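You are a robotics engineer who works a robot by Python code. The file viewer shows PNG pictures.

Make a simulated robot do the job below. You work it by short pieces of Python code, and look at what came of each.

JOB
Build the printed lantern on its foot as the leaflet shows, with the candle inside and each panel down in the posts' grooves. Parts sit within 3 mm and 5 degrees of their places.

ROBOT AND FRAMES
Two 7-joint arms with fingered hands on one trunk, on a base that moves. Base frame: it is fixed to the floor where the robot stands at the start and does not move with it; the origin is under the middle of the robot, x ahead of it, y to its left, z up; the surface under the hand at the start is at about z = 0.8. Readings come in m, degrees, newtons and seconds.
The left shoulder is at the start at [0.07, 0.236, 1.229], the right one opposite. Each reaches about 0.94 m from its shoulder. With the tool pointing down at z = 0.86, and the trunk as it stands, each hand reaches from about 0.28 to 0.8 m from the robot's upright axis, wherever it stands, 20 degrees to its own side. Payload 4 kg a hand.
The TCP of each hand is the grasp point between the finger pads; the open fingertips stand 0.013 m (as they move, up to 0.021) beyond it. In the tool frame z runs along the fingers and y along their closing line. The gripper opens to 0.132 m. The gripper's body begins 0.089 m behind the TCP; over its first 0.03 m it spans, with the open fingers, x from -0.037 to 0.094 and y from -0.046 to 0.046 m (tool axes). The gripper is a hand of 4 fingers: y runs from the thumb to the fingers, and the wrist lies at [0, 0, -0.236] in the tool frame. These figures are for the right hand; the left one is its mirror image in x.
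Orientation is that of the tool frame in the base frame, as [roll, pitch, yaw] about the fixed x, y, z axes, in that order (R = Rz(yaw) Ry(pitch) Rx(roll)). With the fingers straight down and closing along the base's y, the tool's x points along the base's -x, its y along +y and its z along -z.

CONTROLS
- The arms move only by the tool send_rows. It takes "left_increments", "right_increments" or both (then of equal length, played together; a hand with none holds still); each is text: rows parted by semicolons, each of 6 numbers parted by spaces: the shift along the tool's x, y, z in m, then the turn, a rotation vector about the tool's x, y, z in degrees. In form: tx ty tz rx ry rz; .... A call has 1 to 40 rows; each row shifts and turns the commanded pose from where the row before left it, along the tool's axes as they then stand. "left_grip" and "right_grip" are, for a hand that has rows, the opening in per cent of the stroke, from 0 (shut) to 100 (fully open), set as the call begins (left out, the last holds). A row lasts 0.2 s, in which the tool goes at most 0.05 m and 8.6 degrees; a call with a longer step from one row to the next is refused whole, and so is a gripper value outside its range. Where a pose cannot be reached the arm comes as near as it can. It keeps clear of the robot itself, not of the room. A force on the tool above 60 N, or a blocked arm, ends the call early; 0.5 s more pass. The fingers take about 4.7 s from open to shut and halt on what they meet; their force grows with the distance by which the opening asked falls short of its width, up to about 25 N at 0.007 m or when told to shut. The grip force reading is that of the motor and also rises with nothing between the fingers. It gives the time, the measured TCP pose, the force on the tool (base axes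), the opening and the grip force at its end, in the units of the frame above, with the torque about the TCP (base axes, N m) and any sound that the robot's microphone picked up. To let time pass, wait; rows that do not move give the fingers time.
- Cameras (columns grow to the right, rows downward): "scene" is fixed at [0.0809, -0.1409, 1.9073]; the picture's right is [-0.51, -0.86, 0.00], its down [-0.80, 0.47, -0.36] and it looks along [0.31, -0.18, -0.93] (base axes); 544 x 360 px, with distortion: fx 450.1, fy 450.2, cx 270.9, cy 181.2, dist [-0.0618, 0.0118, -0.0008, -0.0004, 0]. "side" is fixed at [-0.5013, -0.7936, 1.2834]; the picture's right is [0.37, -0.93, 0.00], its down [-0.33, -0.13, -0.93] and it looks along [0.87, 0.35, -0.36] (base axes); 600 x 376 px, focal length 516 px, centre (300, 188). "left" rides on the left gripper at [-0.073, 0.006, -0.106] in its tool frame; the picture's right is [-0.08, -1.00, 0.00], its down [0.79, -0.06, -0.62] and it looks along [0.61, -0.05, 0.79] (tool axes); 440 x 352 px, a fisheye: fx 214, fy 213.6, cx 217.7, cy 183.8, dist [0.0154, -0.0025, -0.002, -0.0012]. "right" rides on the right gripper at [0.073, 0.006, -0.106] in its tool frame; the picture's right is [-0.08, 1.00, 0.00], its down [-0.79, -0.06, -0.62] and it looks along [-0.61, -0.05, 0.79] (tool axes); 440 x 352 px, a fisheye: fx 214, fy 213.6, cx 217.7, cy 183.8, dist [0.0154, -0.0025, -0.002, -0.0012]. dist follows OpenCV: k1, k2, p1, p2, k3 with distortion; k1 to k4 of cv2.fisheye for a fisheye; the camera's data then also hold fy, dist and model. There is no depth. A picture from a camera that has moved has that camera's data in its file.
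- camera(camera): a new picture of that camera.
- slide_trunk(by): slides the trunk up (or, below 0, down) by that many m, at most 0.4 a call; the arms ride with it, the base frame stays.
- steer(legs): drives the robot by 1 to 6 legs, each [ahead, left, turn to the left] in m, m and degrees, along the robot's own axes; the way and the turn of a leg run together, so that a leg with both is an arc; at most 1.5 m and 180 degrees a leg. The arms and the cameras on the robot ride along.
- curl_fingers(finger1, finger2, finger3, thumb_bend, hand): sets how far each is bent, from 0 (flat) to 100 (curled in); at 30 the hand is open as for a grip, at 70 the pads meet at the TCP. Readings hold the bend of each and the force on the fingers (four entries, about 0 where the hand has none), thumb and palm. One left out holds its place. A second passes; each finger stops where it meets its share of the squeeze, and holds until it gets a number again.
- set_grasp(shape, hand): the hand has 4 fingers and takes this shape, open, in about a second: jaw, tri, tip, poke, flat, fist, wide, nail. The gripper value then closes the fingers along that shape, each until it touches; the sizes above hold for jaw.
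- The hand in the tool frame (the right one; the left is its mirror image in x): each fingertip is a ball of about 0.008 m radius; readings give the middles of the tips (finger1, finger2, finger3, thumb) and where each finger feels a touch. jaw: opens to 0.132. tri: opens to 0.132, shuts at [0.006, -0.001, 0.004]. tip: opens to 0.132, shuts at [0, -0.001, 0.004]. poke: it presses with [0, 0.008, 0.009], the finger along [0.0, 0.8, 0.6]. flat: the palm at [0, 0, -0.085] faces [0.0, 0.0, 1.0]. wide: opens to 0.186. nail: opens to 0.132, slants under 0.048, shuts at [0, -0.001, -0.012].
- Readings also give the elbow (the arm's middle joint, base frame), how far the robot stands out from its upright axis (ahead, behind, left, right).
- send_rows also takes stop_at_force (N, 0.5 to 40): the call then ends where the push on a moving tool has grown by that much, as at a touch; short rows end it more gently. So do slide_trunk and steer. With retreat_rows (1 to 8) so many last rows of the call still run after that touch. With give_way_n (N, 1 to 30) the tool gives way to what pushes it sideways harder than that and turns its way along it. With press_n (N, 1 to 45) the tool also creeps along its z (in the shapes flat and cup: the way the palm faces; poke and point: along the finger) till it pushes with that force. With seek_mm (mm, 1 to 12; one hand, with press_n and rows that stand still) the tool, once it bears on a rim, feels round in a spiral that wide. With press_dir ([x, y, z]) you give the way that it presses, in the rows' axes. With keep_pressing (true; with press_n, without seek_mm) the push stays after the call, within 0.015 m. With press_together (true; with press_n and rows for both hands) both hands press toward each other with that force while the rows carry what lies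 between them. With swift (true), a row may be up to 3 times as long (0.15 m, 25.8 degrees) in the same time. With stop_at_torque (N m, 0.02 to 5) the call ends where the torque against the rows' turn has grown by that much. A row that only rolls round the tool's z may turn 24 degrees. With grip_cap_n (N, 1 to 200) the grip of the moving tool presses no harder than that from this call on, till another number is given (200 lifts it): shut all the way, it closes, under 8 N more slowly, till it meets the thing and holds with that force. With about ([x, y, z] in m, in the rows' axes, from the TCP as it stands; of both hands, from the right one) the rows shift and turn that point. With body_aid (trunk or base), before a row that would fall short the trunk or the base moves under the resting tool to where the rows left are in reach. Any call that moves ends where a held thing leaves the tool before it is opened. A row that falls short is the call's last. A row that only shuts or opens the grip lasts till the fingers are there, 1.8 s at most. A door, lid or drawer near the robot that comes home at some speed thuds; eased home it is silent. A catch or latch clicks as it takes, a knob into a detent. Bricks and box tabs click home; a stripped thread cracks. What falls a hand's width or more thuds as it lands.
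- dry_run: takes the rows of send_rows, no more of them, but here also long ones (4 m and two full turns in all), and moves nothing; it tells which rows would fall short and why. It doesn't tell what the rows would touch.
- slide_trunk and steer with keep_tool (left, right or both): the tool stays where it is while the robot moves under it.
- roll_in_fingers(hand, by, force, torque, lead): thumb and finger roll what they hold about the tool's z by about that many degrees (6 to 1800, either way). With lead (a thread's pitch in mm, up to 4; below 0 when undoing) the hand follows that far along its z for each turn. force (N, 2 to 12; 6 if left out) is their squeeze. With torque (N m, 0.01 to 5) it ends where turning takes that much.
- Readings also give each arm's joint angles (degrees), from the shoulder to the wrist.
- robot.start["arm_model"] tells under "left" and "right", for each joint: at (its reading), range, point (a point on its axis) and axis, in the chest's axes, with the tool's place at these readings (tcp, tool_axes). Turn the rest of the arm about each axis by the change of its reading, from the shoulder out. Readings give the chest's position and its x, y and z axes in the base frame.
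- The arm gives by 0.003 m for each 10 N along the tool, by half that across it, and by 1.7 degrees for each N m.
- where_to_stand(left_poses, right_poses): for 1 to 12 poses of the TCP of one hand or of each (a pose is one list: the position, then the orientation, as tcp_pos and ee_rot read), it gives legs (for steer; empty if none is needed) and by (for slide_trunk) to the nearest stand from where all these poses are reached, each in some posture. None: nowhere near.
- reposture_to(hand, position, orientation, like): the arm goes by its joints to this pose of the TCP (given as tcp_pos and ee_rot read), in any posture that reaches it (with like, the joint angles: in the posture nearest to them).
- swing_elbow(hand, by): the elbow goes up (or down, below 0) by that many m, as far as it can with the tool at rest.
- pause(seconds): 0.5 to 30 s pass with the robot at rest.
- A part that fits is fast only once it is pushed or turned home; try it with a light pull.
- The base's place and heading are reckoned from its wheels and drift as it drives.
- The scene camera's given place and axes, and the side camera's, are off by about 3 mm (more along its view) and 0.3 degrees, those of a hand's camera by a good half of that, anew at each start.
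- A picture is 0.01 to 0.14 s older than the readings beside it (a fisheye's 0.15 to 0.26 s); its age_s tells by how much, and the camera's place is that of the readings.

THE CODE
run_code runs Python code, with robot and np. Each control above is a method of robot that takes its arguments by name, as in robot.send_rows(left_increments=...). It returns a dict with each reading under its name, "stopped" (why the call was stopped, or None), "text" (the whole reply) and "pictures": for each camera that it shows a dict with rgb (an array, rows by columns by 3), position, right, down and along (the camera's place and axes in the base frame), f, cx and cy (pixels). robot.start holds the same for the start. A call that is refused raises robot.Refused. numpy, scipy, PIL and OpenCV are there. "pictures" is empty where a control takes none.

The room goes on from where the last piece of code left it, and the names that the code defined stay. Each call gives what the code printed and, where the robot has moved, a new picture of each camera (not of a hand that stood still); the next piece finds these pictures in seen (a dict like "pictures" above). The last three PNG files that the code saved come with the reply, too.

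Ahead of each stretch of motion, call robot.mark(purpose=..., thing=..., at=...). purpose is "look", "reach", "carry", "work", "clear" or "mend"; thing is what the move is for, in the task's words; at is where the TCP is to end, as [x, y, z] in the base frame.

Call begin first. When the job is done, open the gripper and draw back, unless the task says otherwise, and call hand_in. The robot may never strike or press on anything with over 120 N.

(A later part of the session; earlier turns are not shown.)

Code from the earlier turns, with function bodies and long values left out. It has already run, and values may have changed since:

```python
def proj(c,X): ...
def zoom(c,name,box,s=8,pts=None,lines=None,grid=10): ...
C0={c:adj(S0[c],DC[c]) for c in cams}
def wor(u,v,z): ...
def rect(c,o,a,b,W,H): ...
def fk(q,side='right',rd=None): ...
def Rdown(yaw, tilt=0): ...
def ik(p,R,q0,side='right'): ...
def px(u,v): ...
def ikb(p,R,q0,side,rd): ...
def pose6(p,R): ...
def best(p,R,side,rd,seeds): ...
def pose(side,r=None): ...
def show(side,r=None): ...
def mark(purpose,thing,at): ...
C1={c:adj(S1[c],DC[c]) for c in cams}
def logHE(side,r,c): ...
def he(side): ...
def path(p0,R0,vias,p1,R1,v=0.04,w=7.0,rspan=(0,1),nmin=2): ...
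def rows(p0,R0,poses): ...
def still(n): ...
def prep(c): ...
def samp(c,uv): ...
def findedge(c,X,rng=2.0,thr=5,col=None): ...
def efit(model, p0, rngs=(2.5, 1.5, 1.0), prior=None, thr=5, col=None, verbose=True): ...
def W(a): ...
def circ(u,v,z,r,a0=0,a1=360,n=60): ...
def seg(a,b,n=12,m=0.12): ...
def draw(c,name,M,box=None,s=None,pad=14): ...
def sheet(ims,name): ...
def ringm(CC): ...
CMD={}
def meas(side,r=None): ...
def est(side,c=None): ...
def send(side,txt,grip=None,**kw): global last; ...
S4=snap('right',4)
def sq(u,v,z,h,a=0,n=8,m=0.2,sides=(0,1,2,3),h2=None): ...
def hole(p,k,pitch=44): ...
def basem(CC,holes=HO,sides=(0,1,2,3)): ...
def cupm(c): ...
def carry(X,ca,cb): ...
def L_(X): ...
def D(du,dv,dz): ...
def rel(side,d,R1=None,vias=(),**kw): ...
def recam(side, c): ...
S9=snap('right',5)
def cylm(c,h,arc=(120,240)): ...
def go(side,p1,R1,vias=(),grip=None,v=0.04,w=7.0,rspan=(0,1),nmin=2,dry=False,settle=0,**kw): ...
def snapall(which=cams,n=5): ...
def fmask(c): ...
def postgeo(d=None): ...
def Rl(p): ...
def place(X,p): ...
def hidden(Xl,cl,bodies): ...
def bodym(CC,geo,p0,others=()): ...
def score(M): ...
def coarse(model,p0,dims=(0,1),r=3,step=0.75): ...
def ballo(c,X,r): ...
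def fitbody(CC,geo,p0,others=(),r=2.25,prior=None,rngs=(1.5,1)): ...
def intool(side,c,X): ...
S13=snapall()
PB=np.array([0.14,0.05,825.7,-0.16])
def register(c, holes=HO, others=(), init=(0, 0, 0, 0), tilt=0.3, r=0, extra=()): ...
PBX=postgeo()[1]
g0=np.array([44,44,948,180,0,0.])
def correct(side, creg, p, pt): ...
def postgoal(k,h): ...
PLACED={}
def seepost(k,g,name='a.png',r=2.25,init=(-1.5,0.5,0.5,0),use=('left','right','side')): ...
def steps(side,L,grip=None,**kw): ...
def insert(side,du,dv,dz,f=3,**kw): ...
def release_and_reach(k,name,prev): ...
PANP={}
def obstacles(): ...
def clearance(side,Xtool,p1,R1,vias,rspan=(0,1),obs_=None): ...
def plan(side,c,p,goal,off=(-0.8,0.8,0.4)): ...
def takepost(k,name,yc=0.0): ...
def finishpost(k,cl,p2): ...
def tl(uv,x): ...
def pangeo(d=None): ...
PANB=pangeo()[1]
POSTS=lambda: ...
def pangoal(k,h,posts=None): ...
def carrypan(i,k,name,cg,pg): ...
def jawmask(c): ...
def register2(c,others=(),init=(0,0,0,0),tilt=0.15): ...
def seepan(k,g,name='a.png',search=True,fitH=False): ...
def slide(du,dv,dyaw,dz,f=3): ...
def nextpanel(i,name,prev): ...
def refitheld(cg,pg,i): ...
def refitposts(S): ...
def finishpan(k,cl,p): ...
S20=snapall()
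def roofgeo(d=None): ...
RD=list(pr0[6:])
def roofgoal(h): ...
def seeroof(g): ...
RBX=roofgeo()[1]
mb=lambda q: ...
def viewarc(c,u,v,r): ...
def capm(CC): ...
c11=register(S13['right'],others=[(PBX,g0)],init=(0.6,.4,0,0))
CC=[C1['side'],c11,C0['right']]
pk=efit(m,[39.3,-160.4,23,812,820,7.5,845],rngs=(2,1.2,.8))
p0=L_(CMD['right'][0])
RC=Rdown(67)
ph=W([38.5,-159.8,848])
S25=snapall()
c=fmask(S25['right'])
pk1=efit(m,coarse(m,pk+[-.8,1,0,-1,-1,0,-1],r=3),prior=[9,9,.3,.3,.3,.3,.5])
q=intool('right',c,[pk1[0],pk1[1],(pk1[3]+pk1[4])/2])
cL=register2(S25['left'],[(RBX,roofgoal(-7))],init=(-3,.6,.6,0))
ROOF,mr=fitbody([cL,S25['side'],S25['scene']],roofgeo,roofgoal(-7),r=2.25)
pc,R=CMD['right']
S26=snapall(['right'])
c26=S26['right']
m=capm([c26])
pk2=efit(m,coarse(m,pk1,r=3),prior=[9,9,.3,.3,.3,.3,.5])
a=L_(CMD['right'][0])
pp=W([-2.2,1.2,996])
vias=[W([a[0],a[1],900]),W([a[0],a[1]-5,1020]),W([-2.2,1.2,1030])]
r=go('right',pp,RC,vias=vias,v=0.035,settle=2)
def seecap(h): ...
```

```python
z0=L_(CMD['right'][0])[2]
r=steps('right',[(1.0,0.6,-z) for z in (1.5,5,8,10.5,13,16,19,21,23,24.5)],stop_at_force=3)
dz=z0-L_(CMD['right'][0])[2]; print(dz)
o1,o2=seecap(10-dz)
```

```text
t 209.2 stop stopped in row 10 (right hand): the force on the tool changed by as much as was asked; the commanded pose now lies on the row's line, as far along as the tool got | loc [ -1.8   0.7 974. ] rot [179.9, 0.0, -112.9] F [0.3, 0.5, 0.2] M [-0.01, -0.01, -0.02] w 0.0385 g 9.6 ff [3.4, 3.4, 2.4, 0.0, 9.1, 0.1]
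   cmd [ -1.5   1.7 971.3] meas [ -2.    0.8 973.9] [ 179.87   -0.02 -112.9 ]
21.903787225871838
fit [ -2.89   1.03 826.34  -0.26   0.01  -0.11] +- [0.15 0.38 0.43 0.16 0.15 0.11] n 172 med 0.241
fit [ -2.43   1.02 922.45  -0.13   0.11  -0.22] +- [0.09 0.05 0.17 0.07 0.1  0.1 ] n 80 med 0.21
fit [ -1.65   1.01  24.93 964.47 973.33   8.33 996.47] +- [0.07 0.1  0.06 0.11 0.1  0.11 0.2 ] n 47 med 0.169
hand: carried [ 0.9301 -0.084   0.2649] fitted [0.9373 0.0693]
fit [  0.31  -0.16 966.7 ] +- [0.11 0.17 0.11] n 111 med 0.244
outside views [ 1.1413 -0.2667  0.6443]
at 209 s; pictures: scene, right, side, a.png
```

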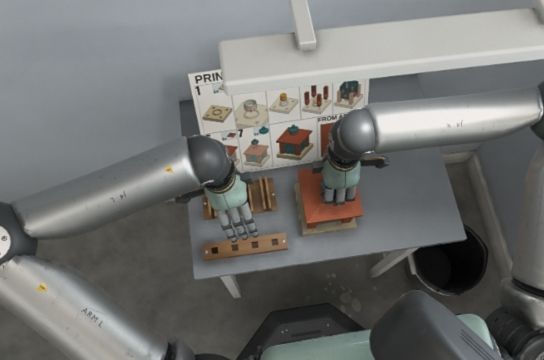

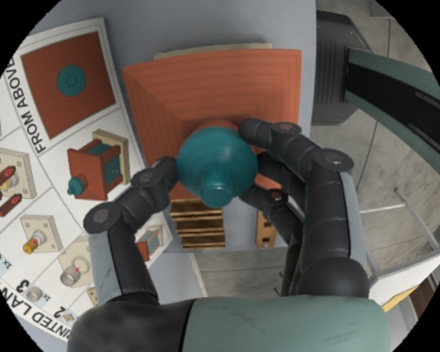

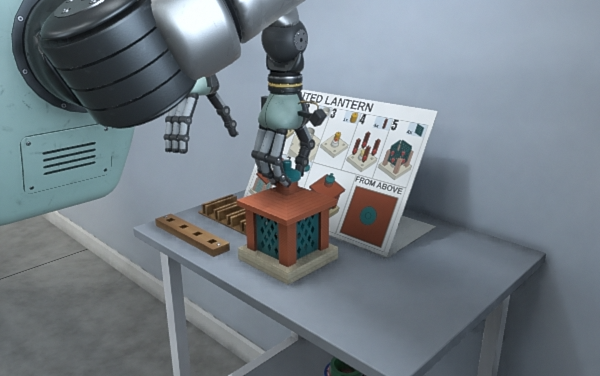

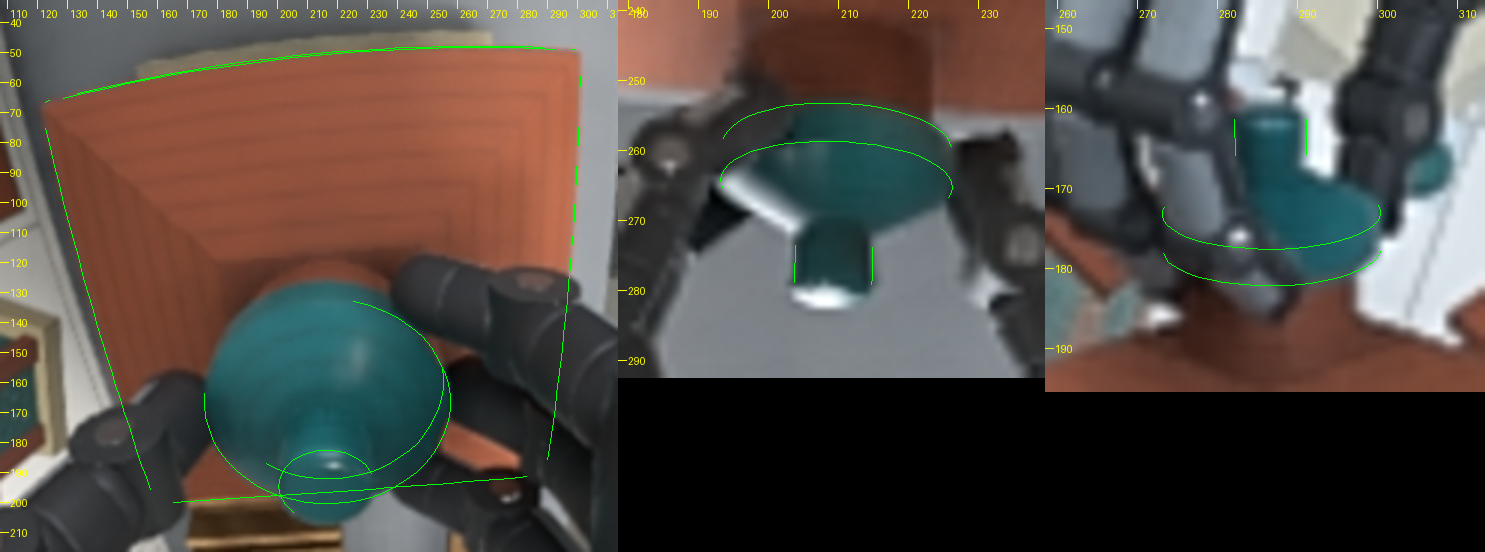

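```python
p0=L_(CMD['right'][0]); pe=W([20,-220,1025])
mark('clear','cap',pe)
send('right',still(1),grip=58)
r=go('right',pe,RC,vias=[W([p0[0],p0[1],1025])],grip=100,v=0.03,settle=2)
SF=snapall()
cL=register2(SF['left'],[(RBX,ROOF)],init=(-3,.6,.6,0)); cR=register2(SF['right'],[(RBX,ROOF)],init=(-1,1,-1.5,0)); CC=[cL,cR,SF['side'],SF['scene']]
pf,mr=fitbody(CC,roofgeo,ROOF,r=0); print('roof',pf-np.r_[PB[:2],921.7+RD[1],PB[3],0,0])
for k in PLACED:
    oth=[(PBX,PLACED[j]) for j in PLACED if j!=k]+[(RBX,pf)]+[(PANB,x) for x in PANP.values()]
    q,_=fitbody(CC,postgeo,PLACED[k],others=oth,r=0,rngs=(1.2,.8),prior=[3,3,1,3,.3,.3]); print(k,np.round(q-postgoal(k,0),1))
sheet([zoom(SF['side'],None,(225,145,350,290),6),zoom(SF['right'],None,(160,90,300,280),4).rotate(180)],'a.png')
print(r['left_width'],r['right_width'])
```

```text
t 211.1 stop None | loc [ -1.7   0.7 974. ] rot [179.9, 0.0, -112.9] F [0.1, -0.3, 0.2] M [0.02, 0.0, 0.01] w 0.0778 g 0.0 ff [0.0, 0.0, 0.0, 0.0, 0.1, 0.0]
   cmd [ -2.    0.8 973.9] meas [ -2.    0.7 973.9] [ 179.88   -0.02 -112.9 ]
t 214.4 stop None | loc [  21.  -219.7 1024.6] rot [179.9, 0.0, -112.9] F [-0.3, 0.2, 0.6] M [-0.01, -0.04, -0.02] w 0.132 g 0.0 ff [0.0, 0.0, 0.0, 0.1, 0.1, 0.0]
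   cmd [  20. -220. 1025.] meas [  20.8 -219.2 1025. ] [ 179.97    0.05 -112.85]
fit [ -3.37  -0.07 827.01   0.06   0.01  -0.08] +- [0.16 0.37 0.42 0.16 0.15 0.1 ] n 169 med 0.217
fit [ -0.65   3.26 824.39  -0.4   -0.04  -0.11] +- [0.15 0.34 0.43 0.15 0.16 0.1 ] n 170 med 0.167
fit [ -0.57   0.31 924.14  -0.16   0.11  -0.16] +- [0.06 0.08 0.05 0.07 0.07 0.06] n 535 med 0.231
roof [-0.7079  0.2626 -7.0425  0.0007  0.1127 -0.1615]
fit [ 47.1   41.63 920.03 190.73   0.07  -0.41] +- [0.65 1.67 1.82 1.86 0.31 0.34] n 63 med 0.215
TL [ 2.8 -2.3 -1.7 10.9  0.1 -0.4]
fit [ 43.88 -43.74 921.76  88.44  -0.33  -0.11] +- [0.25 0.39 0.26 0.68 0.32 0.23] n 131 med 0.162
TR [-0.1  0.3  0.1 -1.4 -0.3 -0.1]
fit [-43.33 -43.06 921.87  -0.14  -0.18   0.03] +- [0.21 0.28 0.17 0.54 0.23 0.16] n 153 med 0.113
BR [ 0.7  0.8  0.2  0.  -0.2  0. ]
fit [-44.31  44.52 921.77 -91.45  -0.13   0.03] +- [0.22 0.4  0.19 0.51 0.26 0.17] n 161 med 0.164
BL [-0.6  0.3  0.1 -1.3 -0.1  0. ]
0.1315 0.132
at 214 s; pictures: scene, right, side, a.png
```

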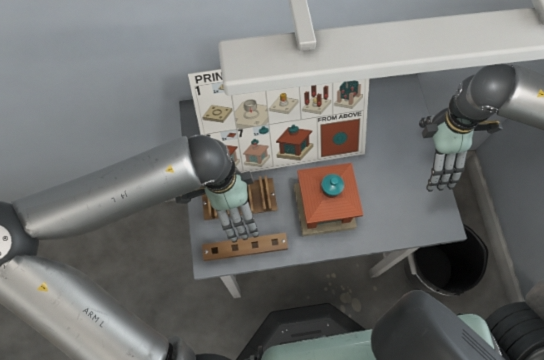

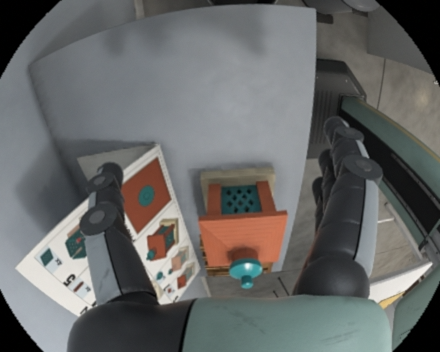

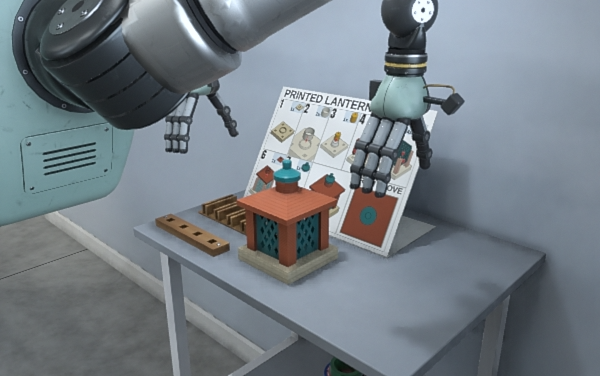

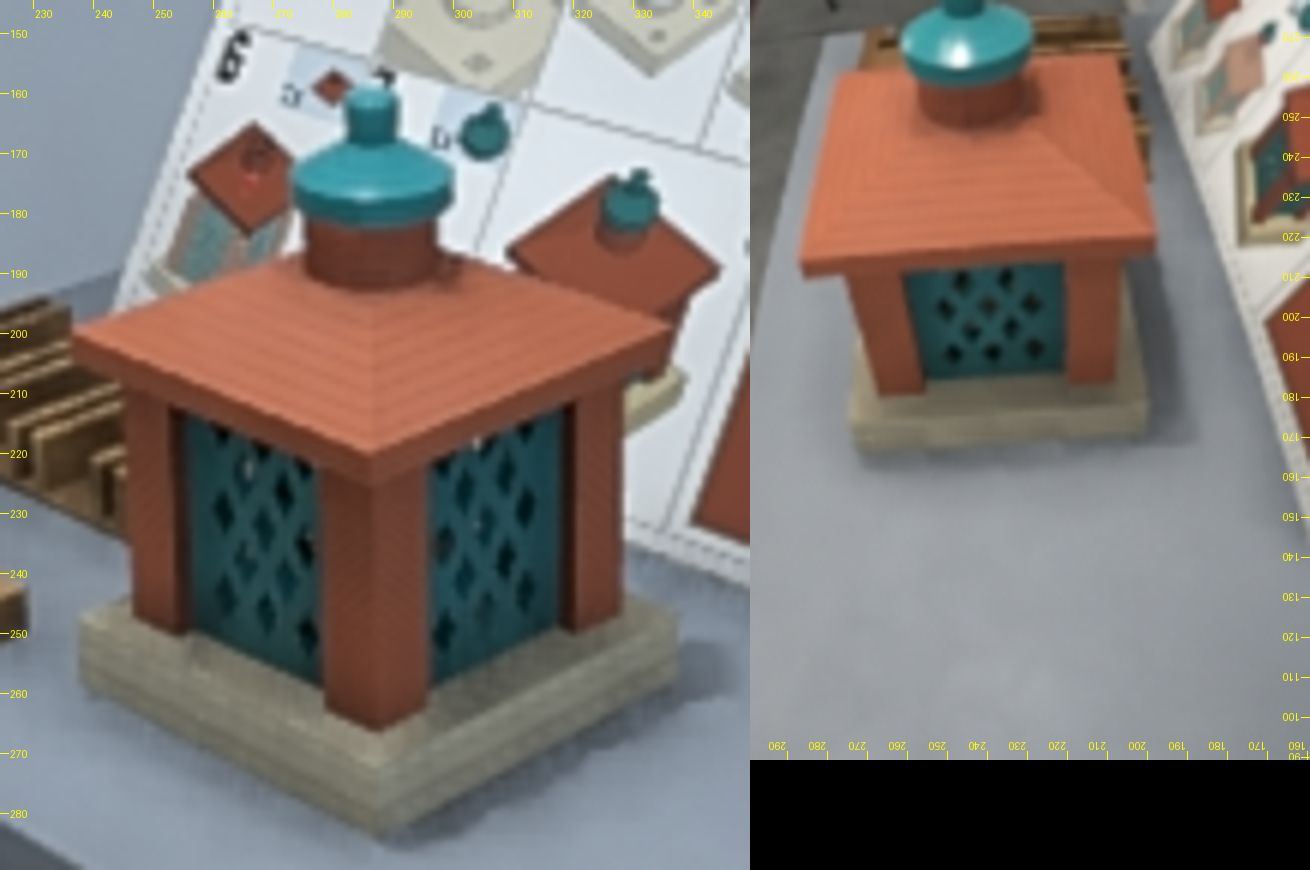

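```python
c20=register2(S20['left'],init=(-1.5,.3,.8,0))
oth=[(PBX,PLACED[j]) for j in PLACED if j!='TL']+[(PANB,x) for x in PANP.values()]
q,m=fitbody([c20,S20['side'],S20['scene']],postgeo,PLACED['TL'],others=oth,r=0,rngs=(1.2,.8),prior=[3,3,1,3,.3,.3]); print('TL before roof',np.round(q-postgoal('TL',0),1))
m2=bodym([cL],postgeo,q,oth+[(RBX,pf)])
for c,X in m2(q):
    e,n,ok=findedge(c,X,1.5); print(len(X),'edge residual px',np.round(np.median(((proj(c,X)-e)*n).sum(1)[ok]),2) if ok.any() else None)
box=(170,148,262,228)
sheet([draw(c20,None,m(q),box=box,s=8),draw(cL,None,m2(q),box=box,s=8)],'a.png')
```

```text
fit [ -1.59   0.26 826.55  -0.11   0.08  -0.05] +- [0.08 0.22 0.15 0.06 0.08 0.06] n 462 med 0.204
fit [ 44.51  43.36 921.65 179.53  -0.11  -0.35] +- [0.1  0.12 0.11 0.45 0.13 0.16] n 292 med 0.185
TL before roof [ 0.3 -0.6 -0.  -0.3 -0.1 -0.4]
3 edge residual px 0.0
17 edge residual px -0.1
16 edge residual px 1.0
10 edge residual px 0.22
17 edge residual px 0.1
at 214 s; pictures: a.png
```

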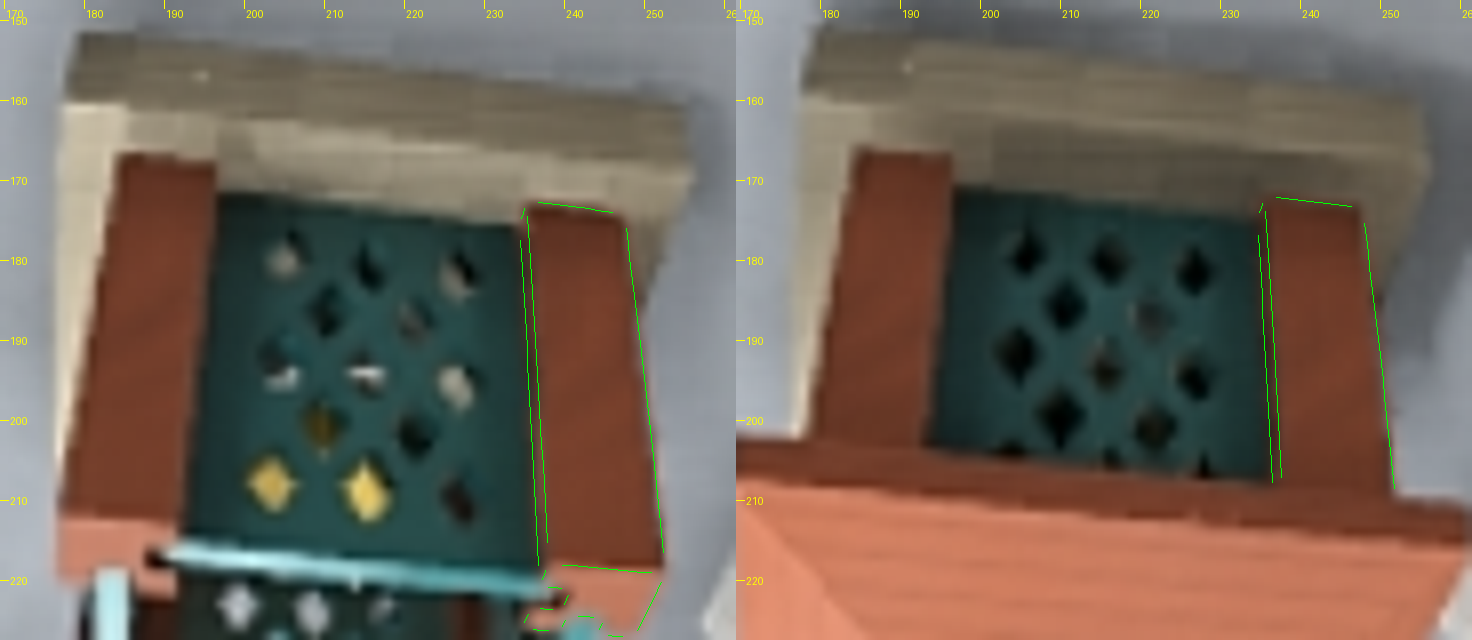

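Request:
hand_in()

```text
Handed in.
```

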